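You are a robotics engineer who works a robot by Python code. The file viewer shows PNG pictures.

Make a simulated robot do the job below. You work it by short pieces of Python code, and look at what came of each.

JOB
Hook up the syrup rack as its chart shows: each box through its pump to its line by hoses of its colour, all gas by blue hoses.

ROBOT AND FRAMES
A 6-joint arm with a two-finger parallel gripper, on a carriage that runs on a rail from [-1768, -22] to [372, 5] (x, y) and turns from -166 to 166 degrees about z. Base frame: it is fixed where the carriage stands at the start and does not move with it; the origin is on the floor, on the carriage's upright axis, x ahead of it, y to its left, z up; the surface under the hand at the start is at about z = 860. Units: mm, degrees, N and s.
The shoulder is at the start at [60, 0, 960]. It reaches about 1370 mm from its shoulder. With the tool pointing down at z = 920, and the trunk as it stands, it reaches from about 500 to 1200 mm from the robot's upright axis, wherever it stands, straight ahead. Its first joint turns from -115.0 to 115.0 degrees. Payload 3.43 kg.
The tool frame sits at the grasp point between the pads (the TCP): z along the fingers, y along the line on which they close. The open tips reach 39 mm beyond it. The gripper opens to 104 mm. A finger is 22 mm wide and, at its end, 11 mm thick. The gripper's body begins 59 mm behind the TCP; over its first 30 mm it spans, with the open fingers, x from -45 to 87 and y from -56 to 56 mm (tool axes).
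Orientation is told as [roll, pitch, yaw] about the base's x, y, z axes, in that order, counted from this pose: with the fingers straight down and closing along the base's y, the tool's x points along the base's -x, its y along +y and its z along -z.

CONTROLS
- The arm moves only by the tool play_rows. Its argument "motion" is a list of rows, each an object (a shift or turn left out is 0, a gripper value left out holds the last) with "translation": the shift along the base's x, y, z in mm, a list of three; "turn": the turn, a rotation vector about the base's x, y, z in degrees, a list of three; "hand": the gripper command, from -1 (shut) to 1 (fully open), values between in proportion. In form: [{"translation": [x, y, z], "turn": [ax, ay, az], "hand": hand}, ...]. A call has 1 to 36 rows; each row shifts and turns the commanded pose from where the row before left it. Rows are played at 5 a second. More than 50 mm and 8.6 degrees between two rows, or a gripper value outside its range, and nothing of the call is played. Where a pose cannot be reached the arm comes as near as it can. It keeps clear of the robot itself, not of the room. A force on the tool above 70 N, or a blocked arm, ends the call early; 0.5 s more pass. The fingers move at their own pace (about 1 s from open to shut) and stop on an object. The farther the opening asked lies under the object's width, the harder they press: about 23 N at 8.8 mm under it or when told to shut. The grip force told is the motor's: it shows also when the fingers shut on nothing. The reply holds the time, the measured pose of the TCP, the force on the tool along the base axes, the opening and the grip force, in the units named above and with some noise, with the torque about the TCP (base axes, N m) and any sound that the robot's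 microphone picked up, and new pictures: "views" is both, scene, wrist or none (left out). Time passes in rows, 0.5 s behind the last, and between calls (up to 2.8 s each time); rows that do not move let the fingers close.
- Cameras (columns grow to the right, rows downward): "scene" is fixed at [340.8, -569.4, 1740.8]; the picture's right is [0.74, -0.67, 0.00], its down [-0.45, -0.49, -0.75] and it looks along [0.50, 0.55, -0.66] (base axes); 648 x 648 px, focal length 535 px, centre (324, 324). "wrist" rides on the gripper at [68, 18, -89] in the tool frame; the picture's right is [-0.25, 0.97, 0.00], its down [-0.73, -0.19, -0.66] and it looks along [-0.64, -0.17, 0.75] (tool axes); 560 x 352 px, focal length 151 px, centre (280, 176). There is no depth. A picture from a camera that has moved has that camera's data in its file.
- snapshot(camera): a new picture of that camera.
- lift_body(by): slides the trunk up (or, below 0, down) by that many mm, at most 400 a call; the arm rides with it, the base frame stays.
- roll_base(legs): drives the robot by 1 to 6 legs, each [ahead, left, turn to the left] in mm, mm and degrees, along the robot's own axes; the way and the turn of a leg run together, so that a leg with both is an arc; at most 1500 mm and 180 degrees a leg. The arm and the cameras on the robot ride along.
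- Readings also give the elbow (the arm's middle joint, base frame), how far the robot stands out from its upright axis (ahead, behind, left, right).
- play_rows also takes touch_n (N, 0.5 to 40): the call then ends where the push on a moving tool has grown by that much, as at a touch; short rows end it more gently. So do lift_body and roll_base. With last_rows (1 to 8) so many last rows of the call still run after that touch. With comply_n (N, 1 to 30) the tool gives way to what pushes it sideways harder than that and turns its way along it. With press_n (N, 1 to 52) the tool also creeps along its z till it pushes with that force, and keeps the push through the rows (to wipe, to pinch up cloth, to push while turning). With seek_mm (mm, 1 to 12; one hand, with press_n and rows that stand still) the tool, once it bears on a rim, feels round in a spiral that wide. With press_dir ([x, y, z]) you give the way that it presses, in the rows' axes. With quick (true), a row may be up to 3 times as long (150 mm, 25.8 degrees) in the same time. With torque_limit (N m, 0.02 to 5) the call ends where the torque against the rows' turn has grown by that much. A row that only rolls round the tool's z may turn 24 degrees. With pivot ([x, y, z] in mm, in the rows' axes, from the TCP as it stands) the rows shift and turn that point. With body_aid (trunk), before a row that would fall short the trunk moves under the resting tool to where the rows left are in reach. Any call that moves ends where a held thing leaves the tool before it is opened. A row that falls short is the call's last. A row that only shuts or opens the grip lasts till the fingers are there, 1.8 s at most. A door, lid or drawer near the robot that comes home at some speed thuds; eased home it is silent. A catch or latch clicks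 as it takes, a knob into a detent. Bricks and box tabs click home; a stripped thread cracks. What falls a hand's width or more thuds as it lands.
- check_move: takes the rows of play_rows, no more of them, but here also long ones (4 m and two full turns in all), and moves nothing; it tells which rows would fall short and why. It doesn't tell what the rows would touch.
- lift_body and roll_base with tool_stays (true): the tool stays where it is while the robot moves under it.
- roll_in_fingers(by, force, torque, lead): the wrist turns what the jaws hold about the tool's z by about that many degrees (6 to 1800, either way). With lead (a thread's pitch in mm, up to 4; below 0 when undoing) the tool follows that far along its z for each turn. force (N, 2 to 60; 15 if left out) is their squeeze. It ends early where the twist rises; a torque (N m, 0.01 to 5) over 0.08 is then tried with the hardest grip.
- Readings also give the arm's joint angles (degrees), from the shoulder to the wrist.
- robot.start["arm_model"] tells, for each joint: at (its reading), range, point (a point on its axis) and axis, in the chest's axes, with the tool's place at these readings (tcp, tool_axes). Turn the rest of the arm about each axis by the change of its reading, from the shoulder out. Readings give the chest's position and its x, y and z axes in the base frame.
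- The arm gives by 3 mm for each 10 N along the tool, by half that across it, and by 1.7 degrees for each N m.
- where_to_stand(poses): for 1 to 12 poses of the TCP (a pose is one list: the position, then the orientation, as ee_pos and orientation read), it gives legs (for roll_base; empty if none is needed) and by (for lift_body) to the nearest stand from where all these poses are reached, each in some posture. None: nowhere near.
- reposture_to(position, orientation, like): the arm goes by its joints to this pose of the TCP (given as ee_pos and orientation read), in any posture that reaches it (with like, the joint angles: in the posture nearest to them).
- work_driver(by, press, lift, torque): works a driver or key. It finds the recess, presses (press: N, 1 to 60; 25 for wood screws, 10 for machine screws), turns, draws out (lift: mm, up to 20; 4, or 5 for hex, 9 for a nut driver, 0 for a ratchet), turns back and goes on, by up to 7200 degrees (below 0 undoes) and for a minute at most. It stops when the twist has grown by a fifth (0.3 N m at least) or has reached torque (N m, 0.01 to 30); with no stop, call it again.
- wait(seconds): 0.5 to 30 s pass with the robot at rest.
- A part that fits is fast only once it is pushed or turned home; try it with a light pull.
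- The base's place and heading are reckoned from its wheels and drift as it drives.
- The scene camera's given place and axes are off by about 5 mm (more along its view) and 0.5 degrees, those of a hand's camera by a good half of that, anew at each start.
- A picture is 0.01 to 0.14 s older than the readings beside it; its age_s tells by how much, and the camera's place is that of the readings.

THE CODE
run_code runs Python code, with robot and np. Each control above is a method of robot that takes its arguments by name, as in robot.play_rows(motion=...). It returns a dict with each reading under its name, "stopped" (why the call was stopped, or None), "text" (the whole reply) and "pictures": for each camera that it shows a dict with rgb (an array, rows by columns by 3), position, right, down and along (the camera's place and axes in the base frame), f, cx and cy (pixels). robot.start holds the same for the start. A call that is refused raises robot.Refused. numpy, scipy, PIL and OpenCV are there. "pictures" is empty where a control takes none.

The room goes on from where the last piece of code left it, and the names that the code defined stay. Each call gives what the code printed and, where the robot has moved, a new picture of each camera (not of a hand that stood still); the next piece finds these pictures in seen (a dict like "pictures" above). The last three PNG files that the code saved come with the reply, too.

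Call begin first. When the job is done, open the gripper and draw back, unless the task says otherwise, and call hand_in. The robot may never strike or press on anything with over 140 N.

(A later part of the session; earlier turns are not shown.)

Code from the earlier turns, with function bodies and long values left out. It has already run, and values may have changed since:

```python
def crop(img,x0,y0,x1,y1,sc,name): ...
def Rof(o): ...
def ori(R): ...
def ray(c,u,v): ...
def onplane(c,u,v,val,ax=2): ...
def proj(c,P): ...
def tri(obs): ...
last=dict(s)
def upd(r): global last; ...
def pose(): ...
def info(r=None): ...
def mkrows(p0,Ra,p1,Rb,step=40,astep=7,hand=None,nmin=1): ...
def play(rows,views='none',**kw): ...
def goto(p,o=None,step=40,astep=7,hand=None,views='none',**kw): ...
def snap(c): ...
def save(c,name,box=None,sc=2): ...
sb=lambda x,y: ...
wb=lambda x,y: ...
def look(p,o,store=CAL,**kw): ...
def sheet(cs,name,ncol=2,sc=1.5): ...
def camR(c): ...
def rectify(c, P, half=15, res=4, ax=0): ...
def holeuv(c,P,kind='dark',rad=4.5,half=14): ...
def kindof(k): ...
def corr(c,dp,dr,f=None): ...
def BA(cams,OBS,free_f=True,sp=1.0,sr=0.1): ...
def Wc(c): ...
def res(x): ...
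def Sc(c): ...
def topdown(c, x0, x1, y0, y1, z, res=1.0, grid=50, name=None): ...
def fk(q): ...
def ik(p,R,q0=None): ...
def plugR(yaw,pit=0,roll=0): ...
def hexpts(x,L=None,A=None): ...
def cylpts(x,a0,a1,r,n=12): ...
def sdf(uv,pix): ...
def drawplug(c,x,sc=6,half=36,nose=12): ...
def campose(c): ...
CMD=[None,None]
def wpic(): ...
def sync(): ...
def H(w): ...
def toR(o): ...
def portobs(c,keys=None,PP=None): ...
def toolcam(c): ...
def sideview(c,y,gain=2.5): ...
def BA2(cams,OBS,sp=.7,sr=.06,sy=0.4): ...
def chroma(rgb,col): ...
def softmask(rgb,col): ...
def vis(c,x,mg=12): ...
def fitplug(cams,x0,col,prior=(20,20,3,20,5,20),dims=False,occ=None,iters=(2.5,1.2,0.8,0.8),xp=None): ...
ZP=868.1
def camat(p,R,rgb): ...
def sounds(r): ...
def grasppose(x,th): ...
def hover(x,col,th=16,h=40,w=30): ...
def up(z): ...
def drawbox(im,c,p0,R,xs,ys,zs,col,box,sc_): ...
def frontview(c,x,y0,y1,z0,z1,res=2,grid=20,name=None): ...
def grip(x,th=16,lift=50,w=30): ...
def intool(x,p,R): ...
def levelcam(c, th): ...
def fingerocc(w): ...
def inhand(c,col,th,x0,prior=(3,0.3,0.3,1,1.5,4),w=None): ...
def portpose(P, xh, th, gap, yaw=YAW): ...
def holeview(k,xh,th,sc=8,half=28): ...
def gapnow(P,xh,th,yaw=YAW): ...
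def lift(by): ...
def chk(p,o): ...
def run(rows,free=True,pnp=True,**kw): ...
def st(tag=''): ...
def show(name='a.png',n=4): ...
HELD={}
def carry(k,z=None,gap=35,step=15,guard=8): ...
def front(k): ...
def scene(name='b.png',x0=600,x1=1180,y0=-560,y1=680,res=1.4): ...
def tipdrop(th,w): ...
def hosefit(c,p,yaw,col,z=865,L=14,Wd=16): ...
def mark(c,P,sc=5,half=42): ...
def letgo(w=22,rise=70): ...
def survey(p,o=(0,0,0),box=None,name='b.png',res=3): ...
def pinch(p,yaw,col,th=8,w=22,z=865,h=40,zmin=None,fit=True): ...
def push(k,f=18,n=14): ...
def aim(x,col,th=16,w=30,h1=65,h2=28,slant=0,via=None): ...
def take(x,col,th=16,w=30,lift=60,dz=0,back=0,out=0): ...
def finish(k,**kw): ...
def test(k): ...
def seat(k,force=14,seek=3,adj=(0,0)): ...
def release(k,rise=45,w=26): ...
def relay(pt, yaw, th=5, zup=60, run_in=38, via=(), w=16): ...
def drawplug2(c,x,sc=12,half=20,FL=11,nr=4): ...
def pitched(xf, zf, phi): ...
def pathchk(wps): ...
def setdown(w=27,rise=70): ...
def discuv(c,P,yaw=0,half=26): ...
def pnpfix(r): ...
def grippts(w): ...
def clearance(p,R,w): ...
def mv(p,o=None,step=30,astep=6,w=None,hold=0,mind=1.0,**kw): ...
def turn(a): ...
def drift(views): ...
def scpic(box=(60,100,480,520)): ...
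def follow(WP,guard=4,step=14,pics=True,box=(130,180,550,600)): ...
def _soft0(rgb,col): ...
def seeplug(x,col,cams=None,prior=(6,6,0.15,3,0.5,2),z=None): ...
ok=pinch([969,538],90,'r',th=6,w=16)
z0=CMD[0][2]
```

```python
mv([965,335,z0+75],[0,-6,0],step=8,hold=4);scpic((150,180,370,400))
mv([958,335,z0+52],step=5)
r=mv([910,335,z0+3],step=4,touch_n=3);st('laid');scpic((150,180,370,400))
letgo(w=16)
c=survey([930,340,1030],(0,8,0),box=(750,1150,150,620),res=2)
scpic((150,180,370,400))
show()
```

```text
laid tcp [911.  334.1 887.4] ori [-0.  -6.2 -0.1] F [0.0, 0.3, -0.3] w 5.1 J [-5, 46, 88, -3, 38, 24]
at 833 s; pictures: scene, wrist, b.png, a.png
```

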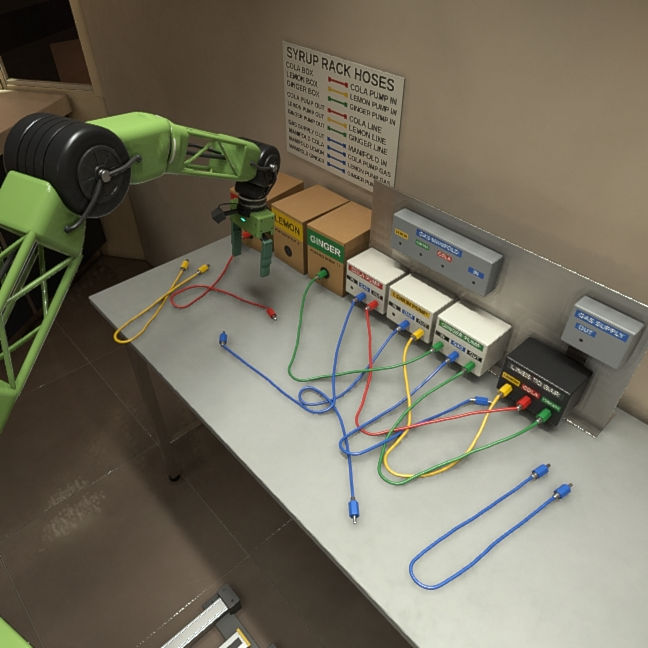

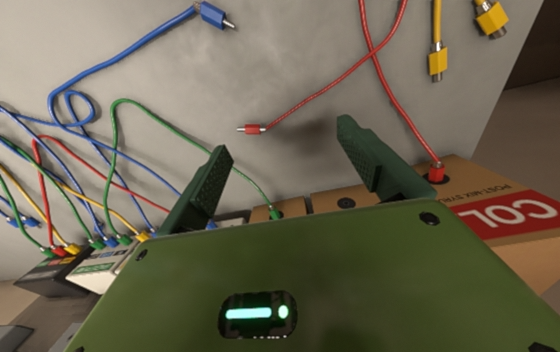

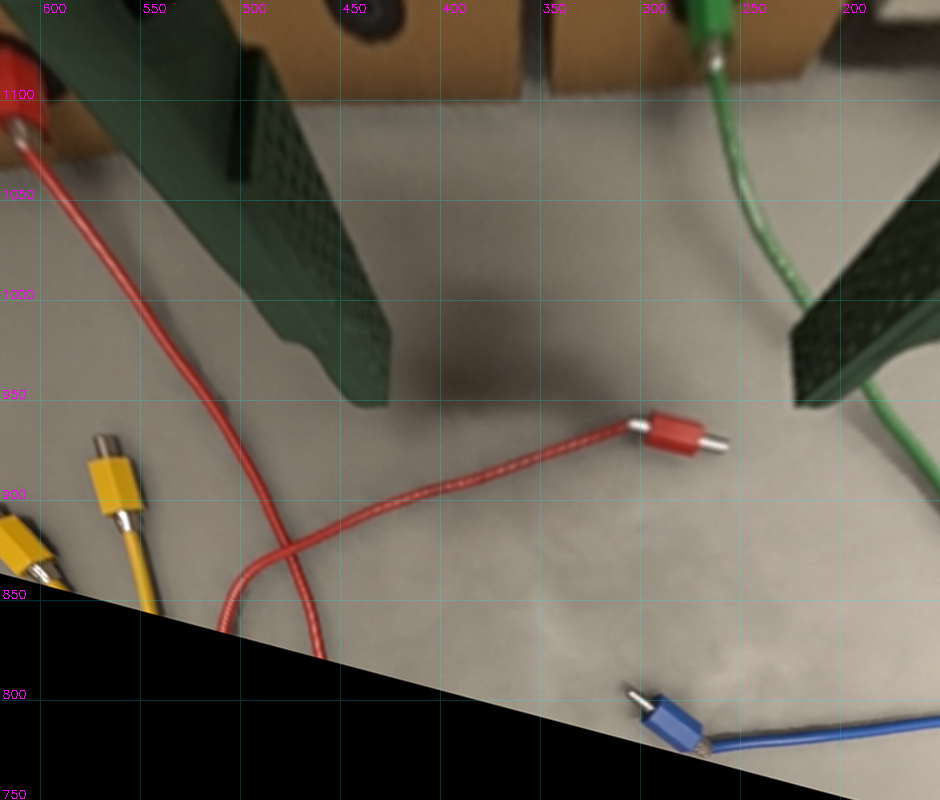

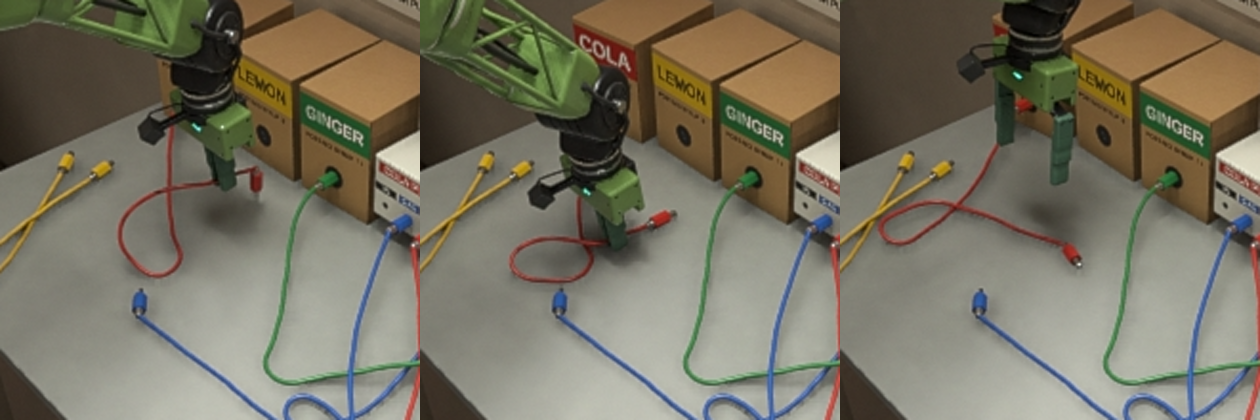

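```python
pathchk([([933,295,1000],[0,-16,-103]),([933,290,890],[0,-16,-103]),([950,470,1110],[0,-16,-20]),([1040,180,990],[0,-16,0])])
mv([933,320,1020],[0,-8,-50],w=30)
mv([933,295,1000],[0,-16,-103],w=30)
x=aim([933,282,ZP,-103,0,0],'r',th=16,w=30)
show()
```

```text
[933, 295, 1000] [0, -16, -103] [ -5.  46.  75. -14.  69. 130.] 0.0
[933, 290, 890] [0, -16, -103] [ -4.  51.  79. -15.  60. 132.] 0.0
[950, 470, 1110] [0, -16, -20] [-14.  44.  65. -14.  61.  55.] 0.0
[1040, 180, 990] [0, -16, 0] [ 6. 46. 77. -4. 41. 13.] 0.0
every row is in reach 35
fit [ 933.34  285.28  868.08 -103.65   -0.07    0.61] 0.078
fit [ 932.81  285.7   868.08 -103.71   -0.04    0.14] 0.089
aim tcp [934.7 290.5 916.7] ori [   0.1  -15.9 -103.4] F [0.0, -0.5, 0.4] w 29.7 J [-4, 50, 77, -14, 62, 132]
at 840 s; pictures: scene, wrist, a.png
```

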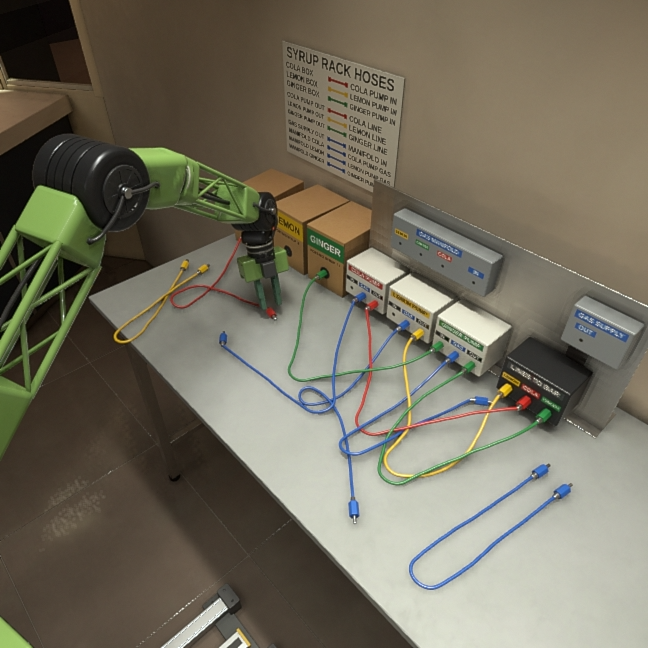

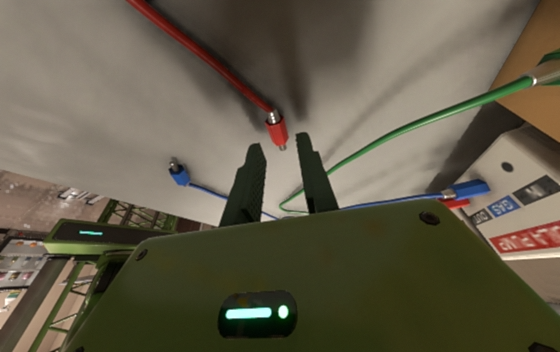

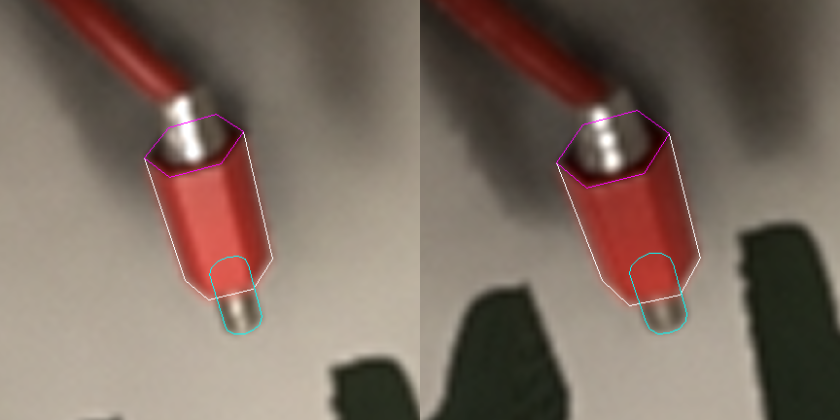

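```python
ok=take(x,'r',16,30,lift=60)
if ok:
    follow([([945,370,1050],[0,-16,-70]),([965,440,1130],[0,-16,-35])],guard=4,box=(130,150,400,420))
show()
```

```text
down tcp [934.7 292.6 889.3] ori [  -0.  -16. -104.] F [-0.2, 0.7, 0.0] w 29.7 J [-4, 51, 78, -15, 60, 133] 
nominal 7.2 -19.9 in hand [  8.21   0.03 -19.93   0.    -0.02   0.02] 0.11 w 18.6
lift tcp [935.2 293.1 948.8] ori [  -0.   -15.8 -104. ] F [-0.1, -0.2, -0.2] w 18.6 J [-4, 48, 76, -14, 65, 131] 
wp tcp [ 943.6  369.8 1050.4] ori [ -0.1 -16.1 -69.9] F [0.3, 0.4, -0.2] w 18.6 J [-9, 45, 70, -17, 67, 102] 
wp tcp [ 964.7  440.5 1130.2] ori [  0.  -16.  -35.1] F [0.6, -0.3, -0.4] w 18.6 J [-12, 44, 60, -15, 67, 68]
at 852 s; pictures: scene, wrist, a.png
```

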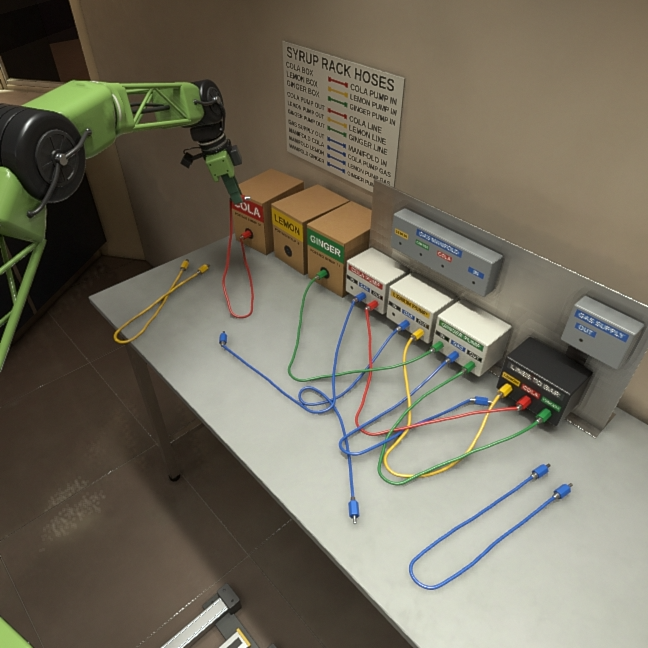

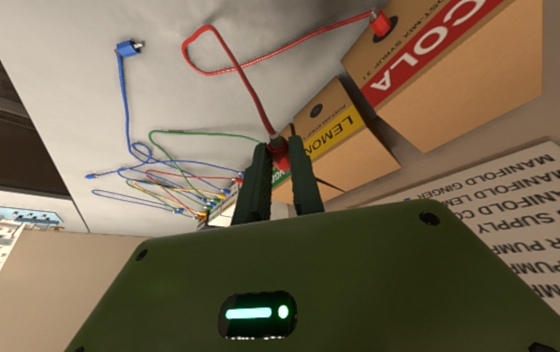

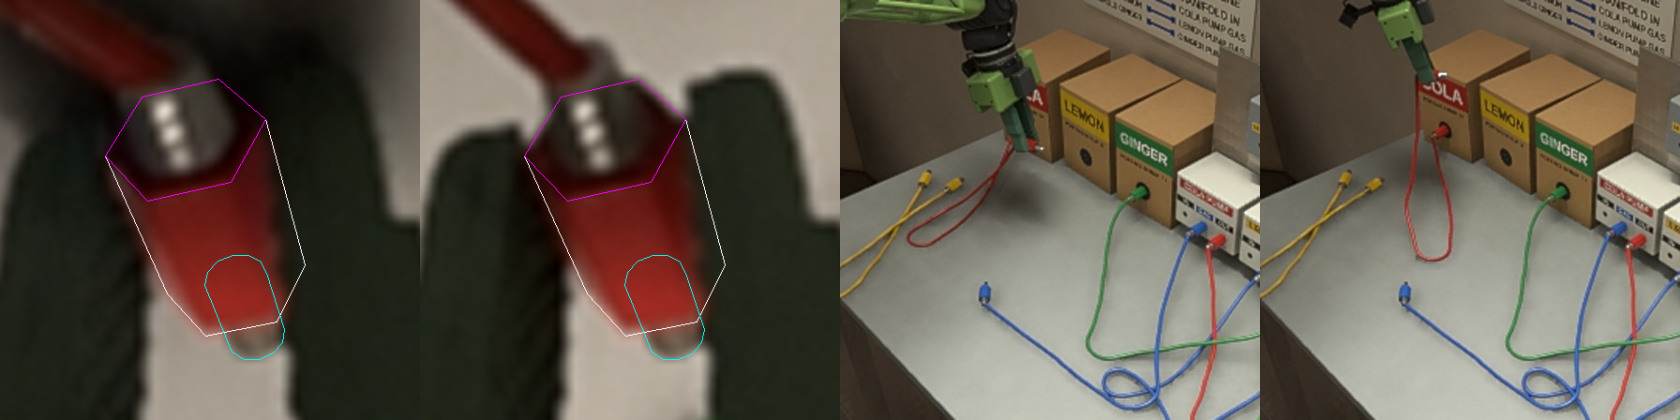

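```python
follow([([850,320,1140],[0,-16,-50]),([850,200,1120],[0,-16,-50]),([950,170,1070],[0,-16,-25])],guard=4,box=(130,150,430,450))
show()
```

```text
wp tcp [ 849.9  319.1 1137.9] ori [  0.1 -16.1 -49.9] F [-0.1, -0.9, -0.3] w 18.6 J [-8, 31, 86, -18, 58, 83] 
wp tcp [ 849.8  199.9 1119.4] ori [ -0.3 -16.1 -49.8] F [0.2, 0.1, -0.7] w 18.6 J [-1, 29, 93, -18, 52, 77] 
wp tcp [ 948.9  171.8 1069.8] ori [ -0.1 -16.3 -25.2] F [-0.2, -0.6, 0.2] w 18.6 J [3, 36, 86, -14, 45, 46]
at 862 s; pictures: scene, wrist, a.png
```

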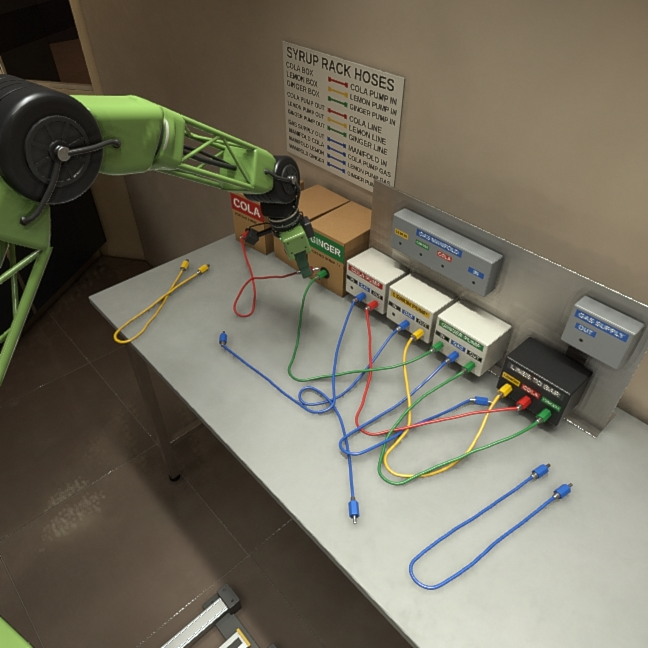

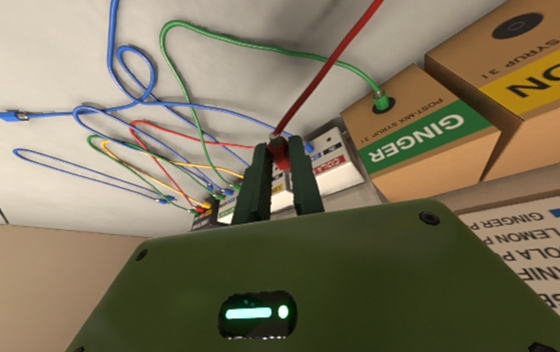

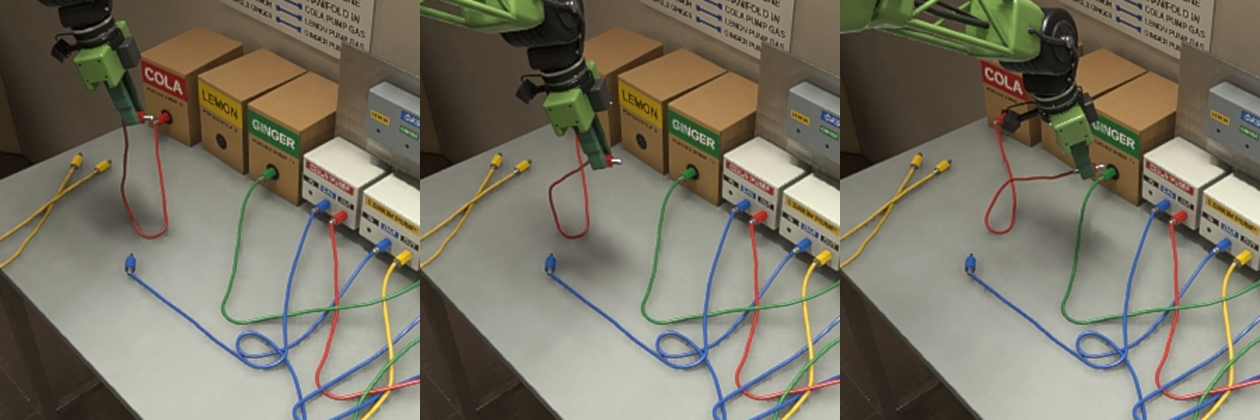

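```python
ok=carry('cIN',z=990)
if ok: front('cIN')
scpic((200,200,420,420))
show()
```

```text
over tcp [1041.4  179.8  989.8] ori [ -0.3 -16.3   0.8] F [-0.4, 0.4, 0.8] w 18.6 J [5, 45, 77, -4, 41, 12] 
['lIN'] [-1.09 -0.73 -0.24]
front tcp [1073.   179.7  939.5] ori [  0.1 -16.    0.6] F [-0.1, 0.3, -2.0] w 18.6 J [6, 50, 73, -3, 40, 11] 
[-3.77 -0.03  1.1 ]
at 868 s; pictures: scene, wrist, a.png
```

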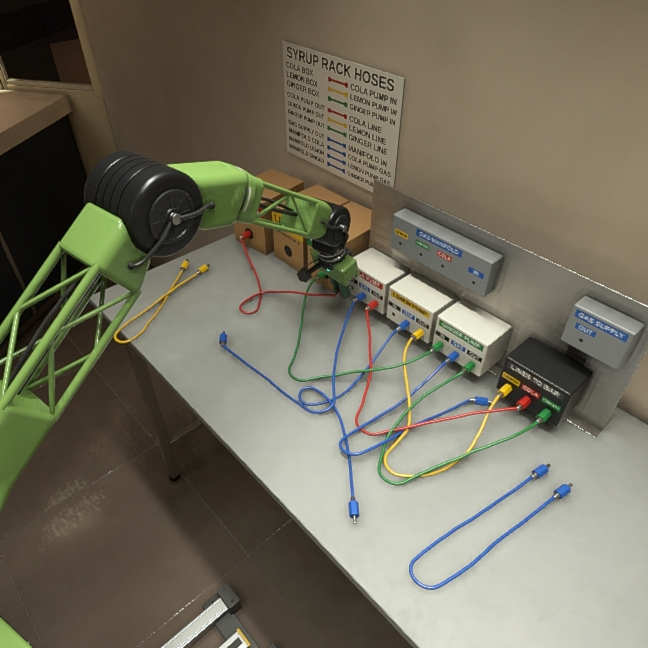

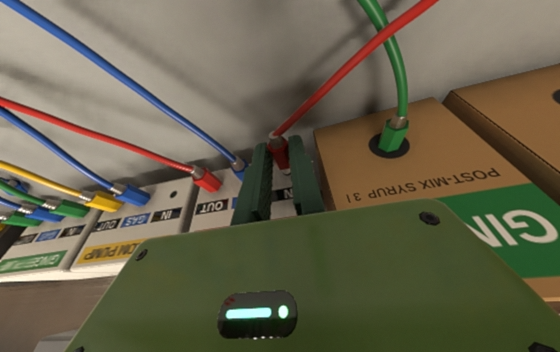

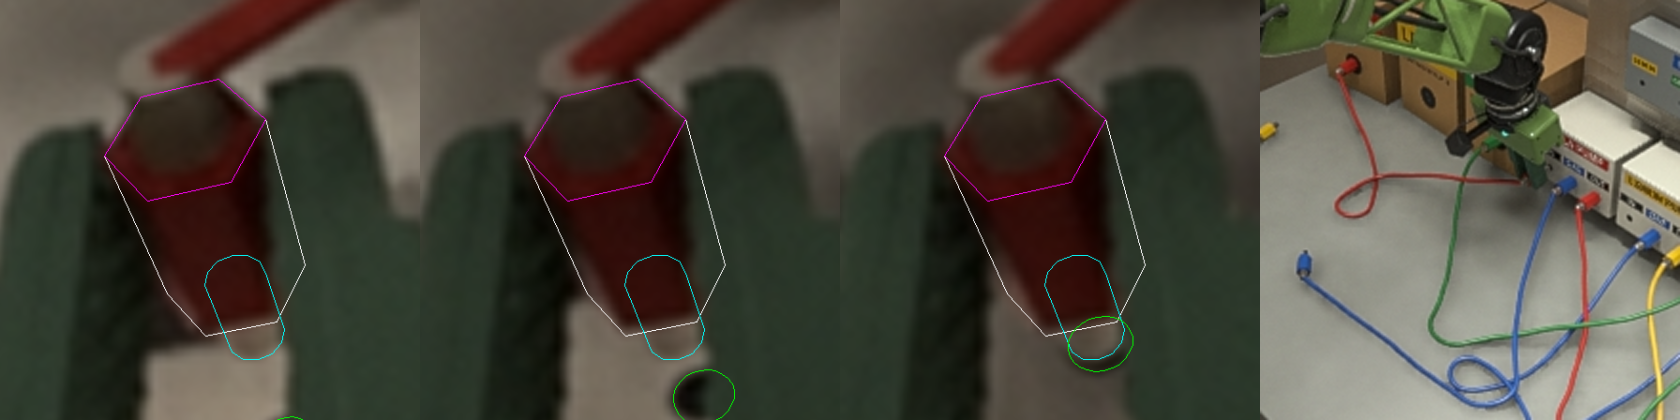

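```python
ok=finish('cIN',force=14);print(ok)
scpic((200,200,420,420))
show()
```

```text
trim [-3.66 -0.19  0.02]
    ['heard: snap']
STOPPED stopped in row 5: it sank and bears again, or is held from two sides; the commanded pose is now the measured one
seat cIN [13.45 -0.51 -0.11] snap True ['mean force: [-5.21, -0.26, 0.05]', 'the tool went since the first touch: [10.0, 0.1, 1.4]']
 tcp [1091.3  179.5  940.1] ori [ -0.4 -12.9   0.9] F [-2.5, 0.9, 0.0] w 18.6 J [6, 52, 67, -3, 47, 10] STOP
pull held True [13.48 -0.49 -0.1 ] push True [13.42 -0.5  -0.14]
clear tcp [1082.5  180.5  986.2] ori [  0.1 -16.    0.8] F [0.5, -0.4, 0.1] w 26.2 J [6, 49, 69, -3, 45, 10] 
True
at 880 s; pictures: scene, wrist, a.png
```

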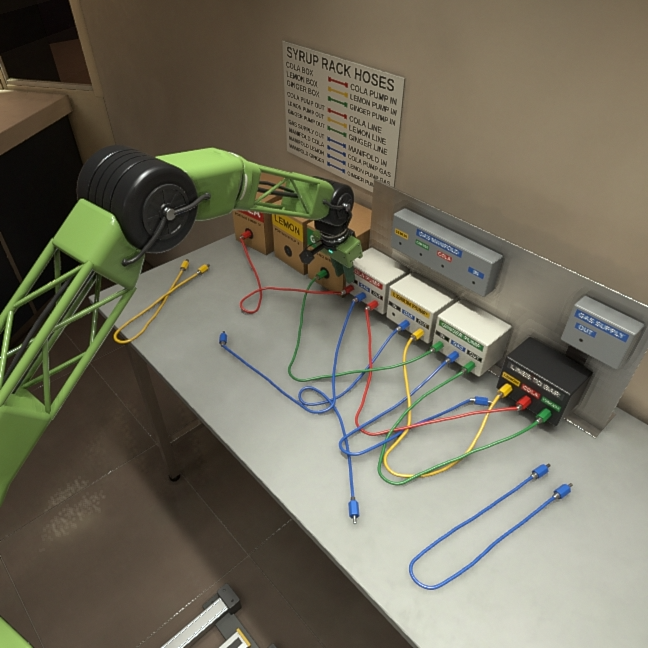

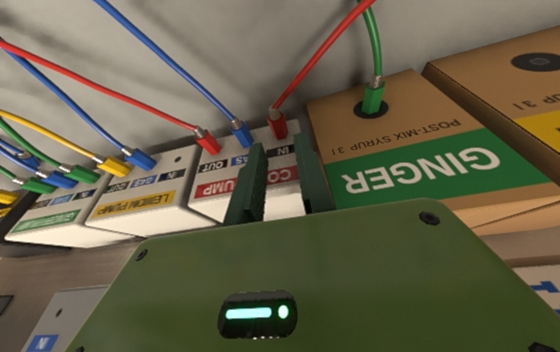

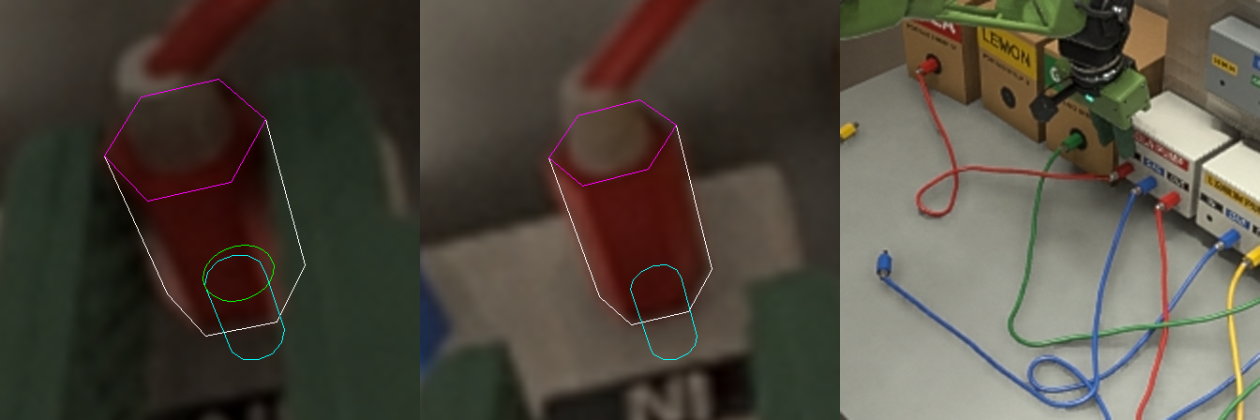

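```python
mv(CMD[0]+[-80,10,60],[0,-10,0],step=20)
c=survey([830,520,1060],(0,0,15),box=(560,1100,300,700),res=2)
scpic((70,200,330,460))
show()
```

```text
at 885 s; pictures: scene, wrist, b.png, a.png
```

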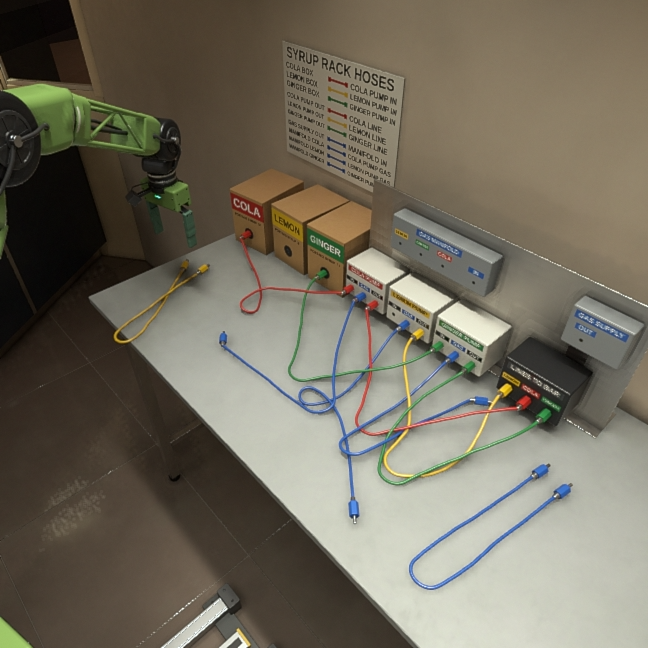

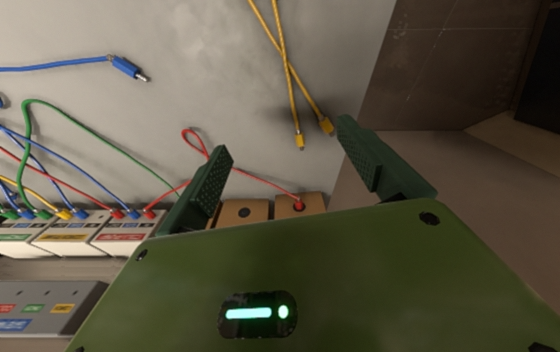

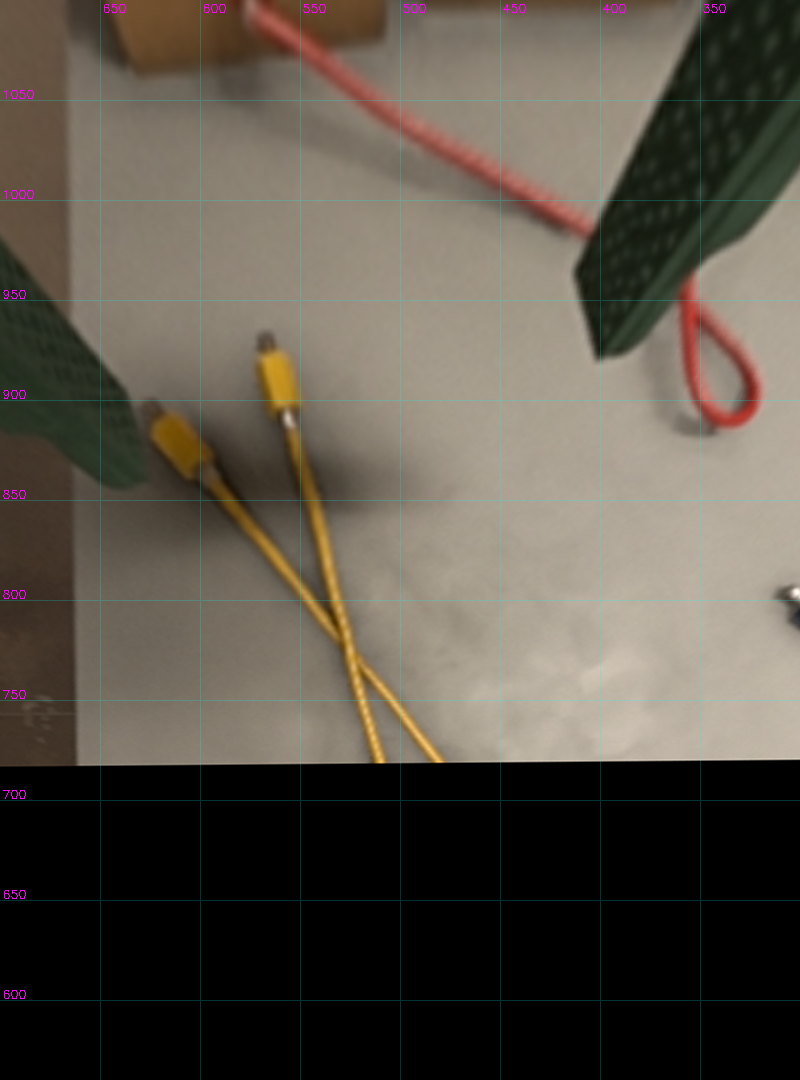

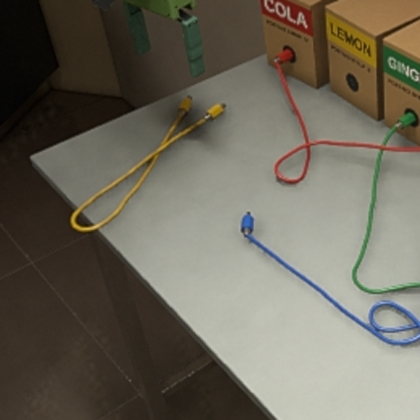

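```python
pathchk([([872,604,1000],[0,-16,47]),([872,604,890],[0,-16,47])])
mv([872,604,1000],[0,-16,47],w=30)
x=aim([878,610,ZP,47,0,0],'y',th=16,w=30)
show()
```

```text
[872, 604, 1000] [0, -16, 47] [-19.  46.  75.   5.  43. -15.] 0.0
[872, 604, 890] [0, -16, 47] [-19.  51.  79.   6.  34. -16.] 0.0
every row is in reach 8
fit [877.23 608.04 868.09  40.25  -0.    -0.1 ] 0.083
fit [877.61 608.31 868.11  39.99   0.01  -0.17] 0.098
aim tcp [872.5 604.8 915.8] ori [ -0.2 -16.   40.2] F [0.1, 0.6, -0.5] w 29.6 J [-19, 49, 78, 1, 35, -5]
at 890 s; pictures: scene, wrist, a.png
```

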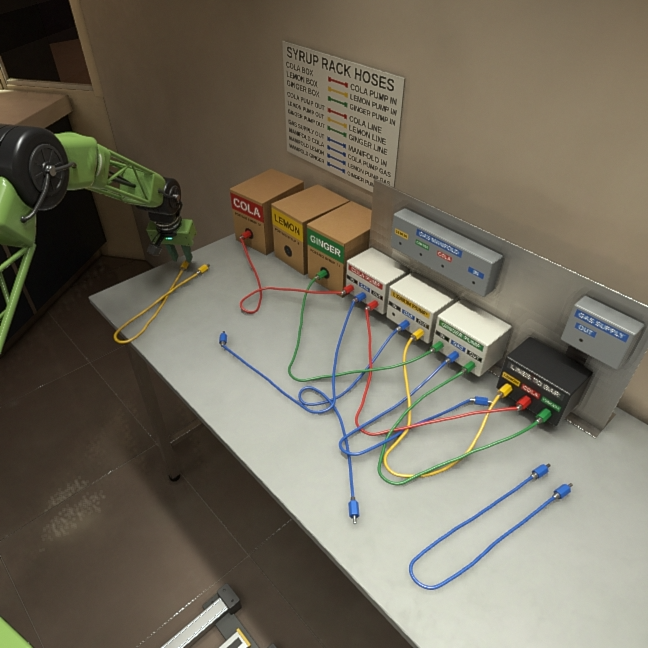

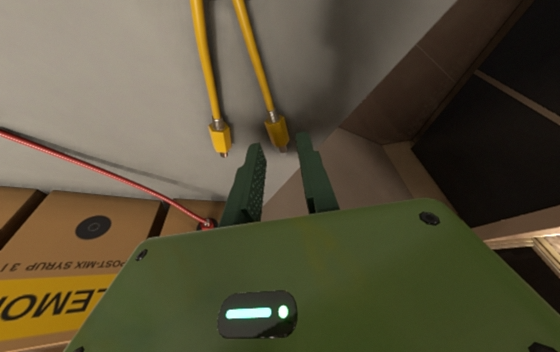

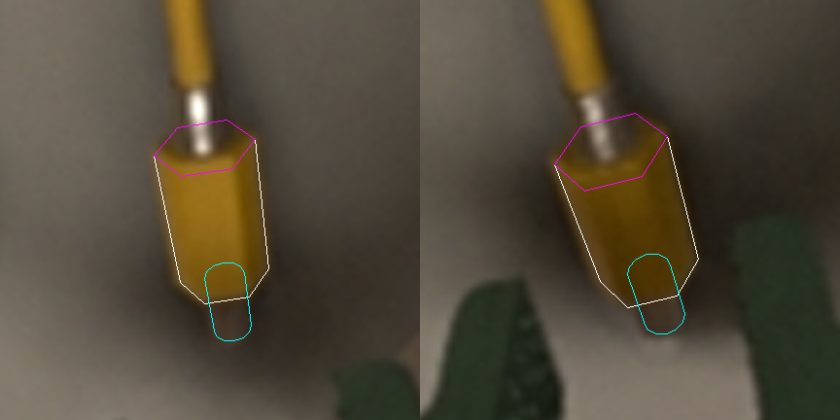

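```python
ok=take(x,'y',16,30,lift=45)
if ok:
    follow([([930,570,945],[0,-16,25]),([950,480,975],[0,-16,5])],guard=4,box=(70,200,330,460))
show()
```

```text
down tcp [872.3 604.8 889.9] ori [ -0.1 -16.1  40.2] F [-1.0, 0.0, -0.8] w 29.6 J [-19, 50, 79, 1, 33, -5] 
nominal 6.4 -19.9 in hand [  7.67  -0.05 -19.9    0.02   0.03  -0.29] 0.14 w 18.4
lift tcp [872.5 604.3 932.7] ori [ -0.2 -16.1  40.2] F [-0.1, 0.6, -0.6] w 18.4 J [-19, 48, 78, 1, 37, -5] 
wp tcp [930.4 570.4 945. ] ori [ -0.  -16.1  25. ] F [0.8, 1.0, -1.1] w 18.4 J [-16, 50, 72, -3, 41, 10] 
wp tcp [950.6 479.3 976.1] ori [  0.2 -15.9   4.9] F [0.2, 0.2, -0.3] w 18.4 J [-12, 47, 75, -9, 43, 29]
at 900 s; pictures: scene, wrist, a.png
```

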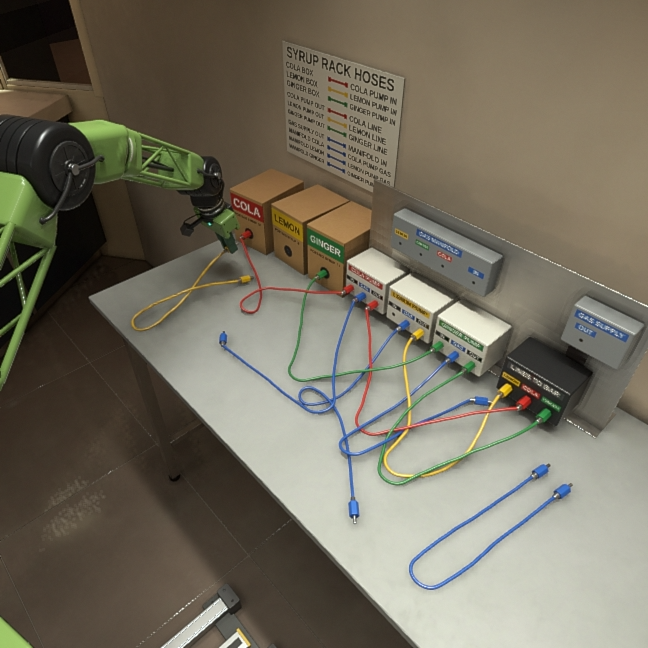

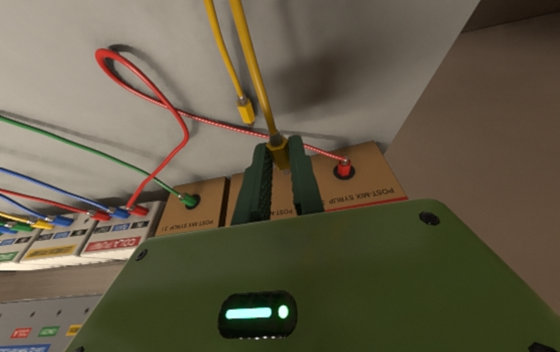

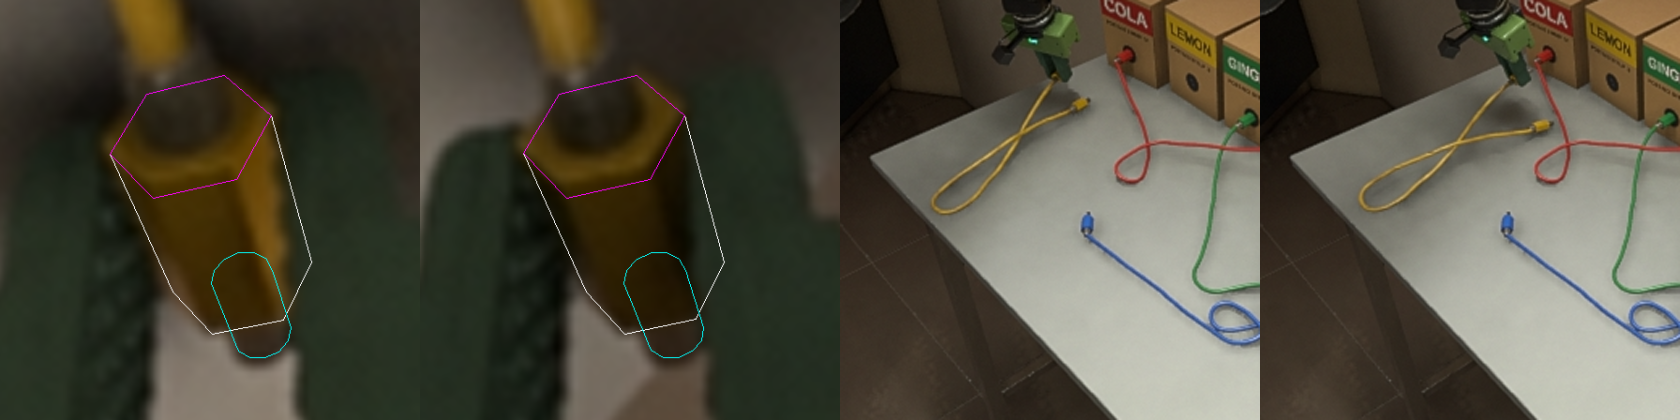

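```python
mv([930,530,930],[0,-16,10],step=8)
mv([925,535,897],[0,-16,10],step=6)
setdown(w=27,rise=75)
xx=np.r_[(CMD[0]+plugR(10)[:,0]*HELD['xh'][0])[:2],ZP,10,0,0]
mv(CMD[0]+[0,0,10],[0,-22,10],w=28,hold=1)
topdown(last['c'],800,1100,380,660,867,3,50,'b.png')
x=aim(xx,'y',th=22,w=28)
show()
```

```text
set tcp [924.7 534.  887.9] ori [ -0.3 -16.   10.2] F [0.7, 0.0, -0.2] w 18.4 J [-16, 51, 77, -10, 36, 29] STOP
fit [929.77 537.7  868.09  15.5   -0.08   0.48] 0.093
fit [931.03 536.95 868.07  15.43  -0.03   0.32] 0.133
aim tcp [921.2 535.  915.7] ori [  0.2 -21.8  15. ] F [0.2, -0.1, 0.5] w 27.7 J [-16, 48, 81, -13, 29, 27]
at 912 s; pictures: scene, wrist, b.png, a.png
```

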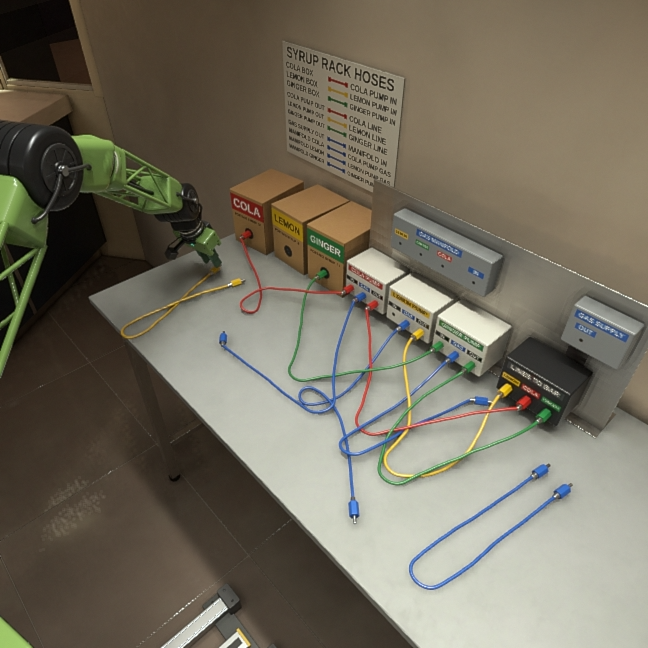

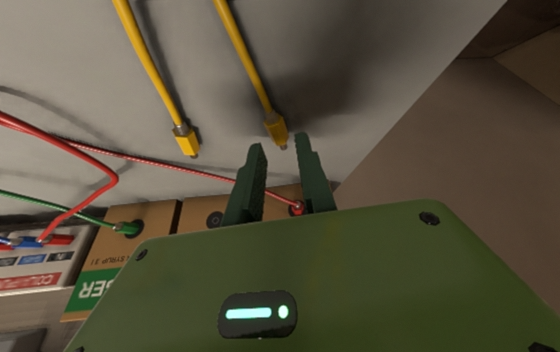

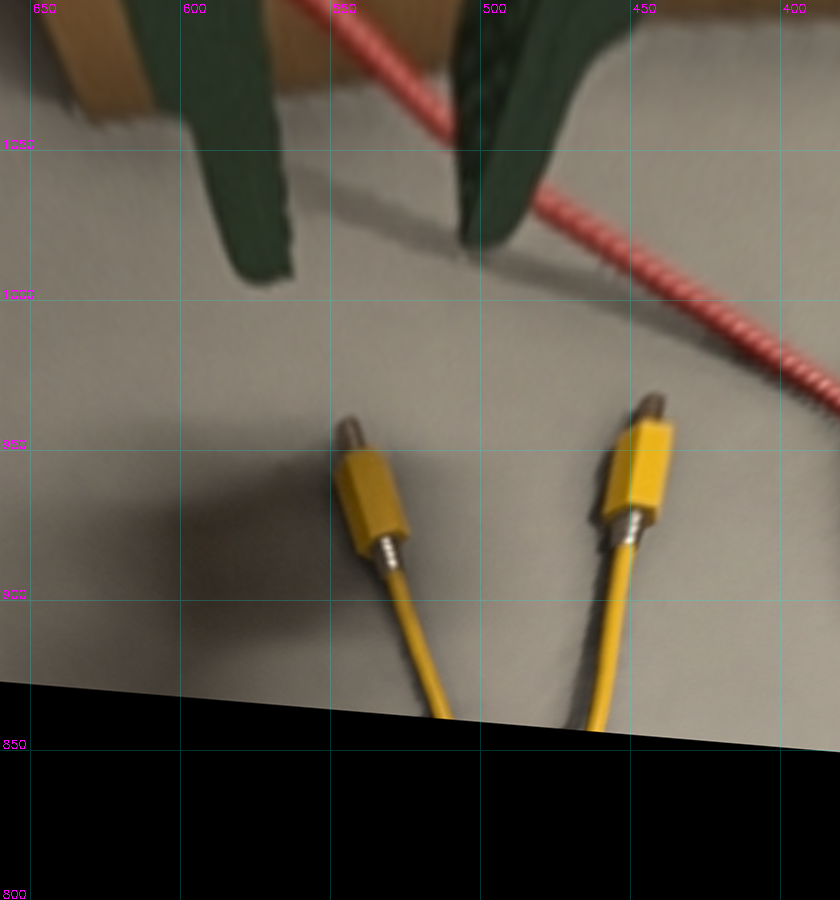

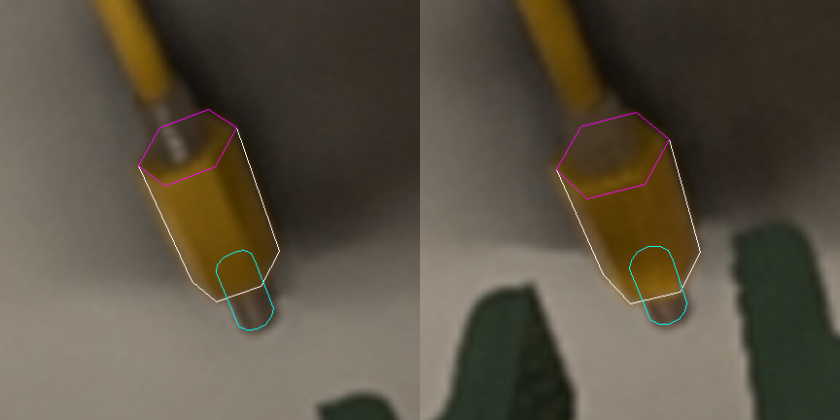

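```python
ok=take(x,'y',22,28,lift=60)
if ok:
    follow([([915,540,1040],[0,-22,10])],guard=4,box=(100,200,330,430))
show()
```

```text
down tcp [923.5 534.9 889.5] ori [ -0.5 -22.1  15.8] F [-0.4, 0.2, -0.3] w 27.7 J [-16, 50, 81, -14, 27, 28] 
nominal 7.8 -20.1 in hand [  6.34   0.1  -20.18  -0.01  -0.01   1.07] 0.15 w 18.1
lift tcp [923.6 535.1 949.5] ori [ -0.5 -22.   15.8] F [0.6, -0.1, -0.8] w 18.1 J [-16, 47, 80, -12, 32, 26] 
wp tcp [ 915.4  539.6 1040.7] ori [  0.  -22.5   9.9] F [1.5, -0.3, 0.3] w 18.1 J [-17, 43, 76, -13, 40, 32]
at 920 s; pictures: scene, wrist, a.png
```

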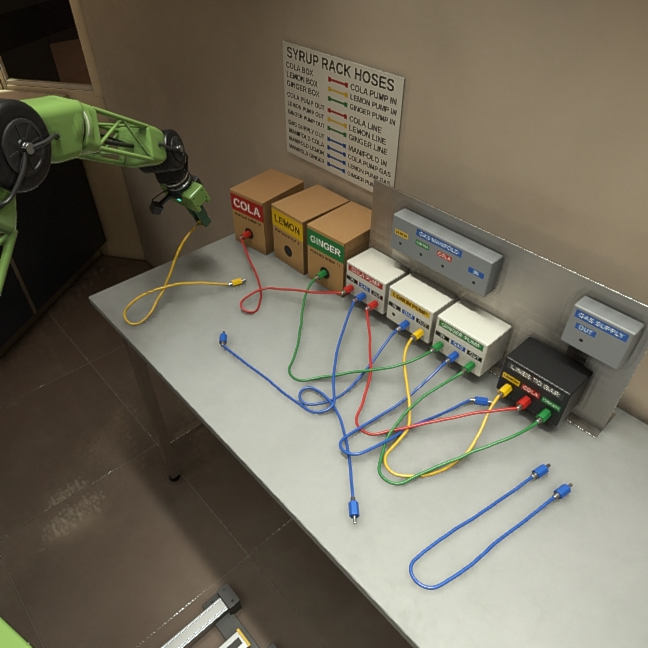

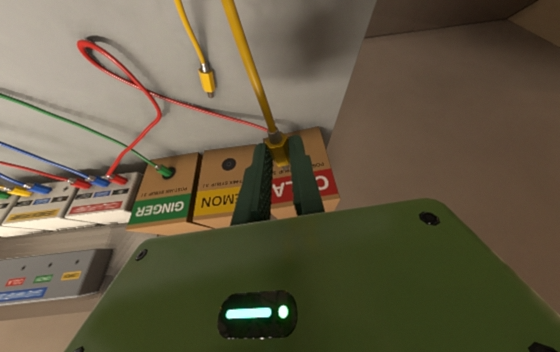

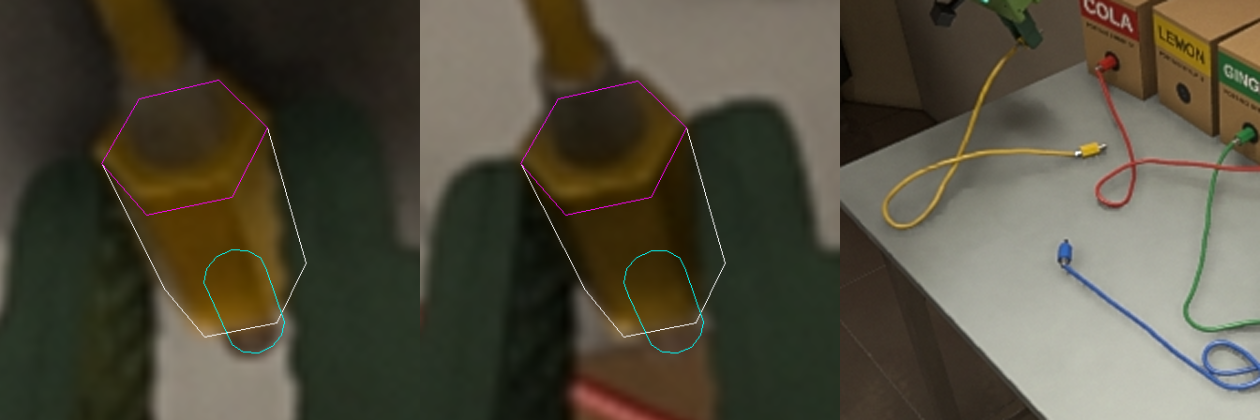

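```python
follow([([985,510,1030],[0,-22,5]),([1015,450,1000],[0,-22,1])],guard=4,box=(130,200,360,430))
show()
```

```text
wp tcp [ 985.3  509.1 1029.6] ori [  0.2 -22.3   4.9] F [0.9, 0.2, -0.3] w 18.1 J [-13, 47, 68, -13, 44, 32] 
wp tcp [1014.5  450.   999.6] ori [ -0.1 -21.7   1. ] F [-0.5, 0.1, -0.3] w 18.1 J [-10, 49, 69, -13, 42, 33]
at 924 s; pictures: scene, wrist, a.png
```

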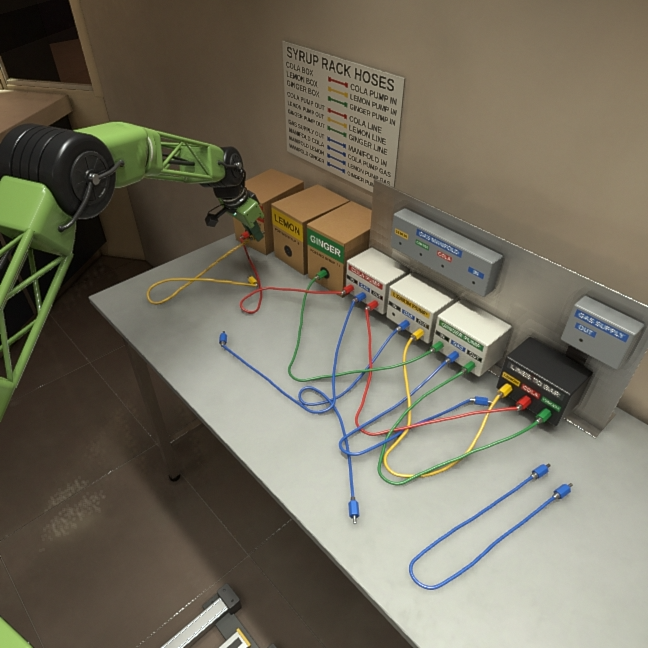

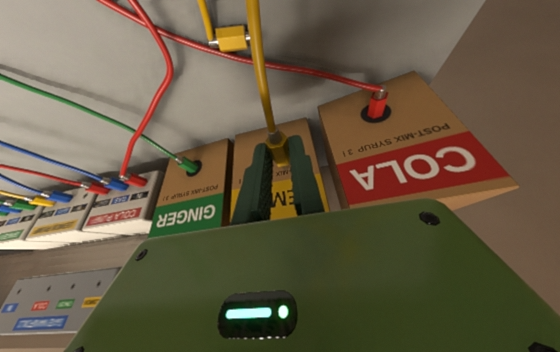

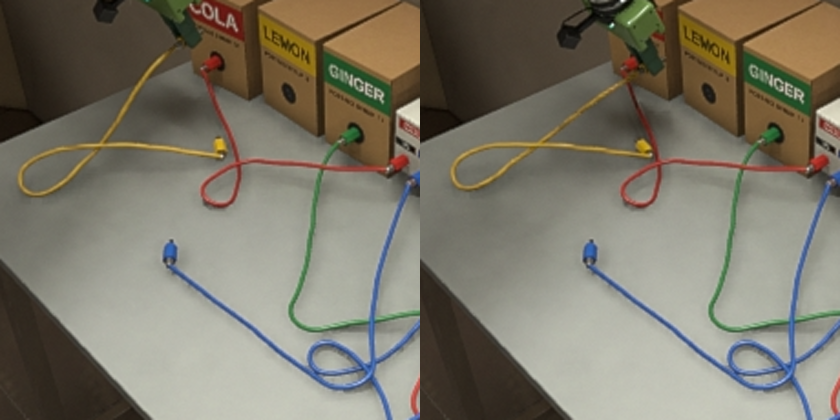

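```python
ok=carry('Bl',z=965)
if ok: front('Bl')
scpic((150,200,350,400))
show()
```

```text
over tcp [1035.8  425.1  965.3] ori [  0.  -21.8   0.5] F [0.0, 0.2, -0.9] w 18.1 J [-8, 51, 69, -13, 40, 32] 
[] None
front tcp [1066.5  424.8  929.9] ori [  0.1 -22.2   0.8] F [-0.4, 0.1, -1.0] w 18.1 J [-7, 55, 64, -13, 40, 31] 
[-4.48  0.05  0.4 ]
at 929 s; pictures: scene, wrist, a.png
```

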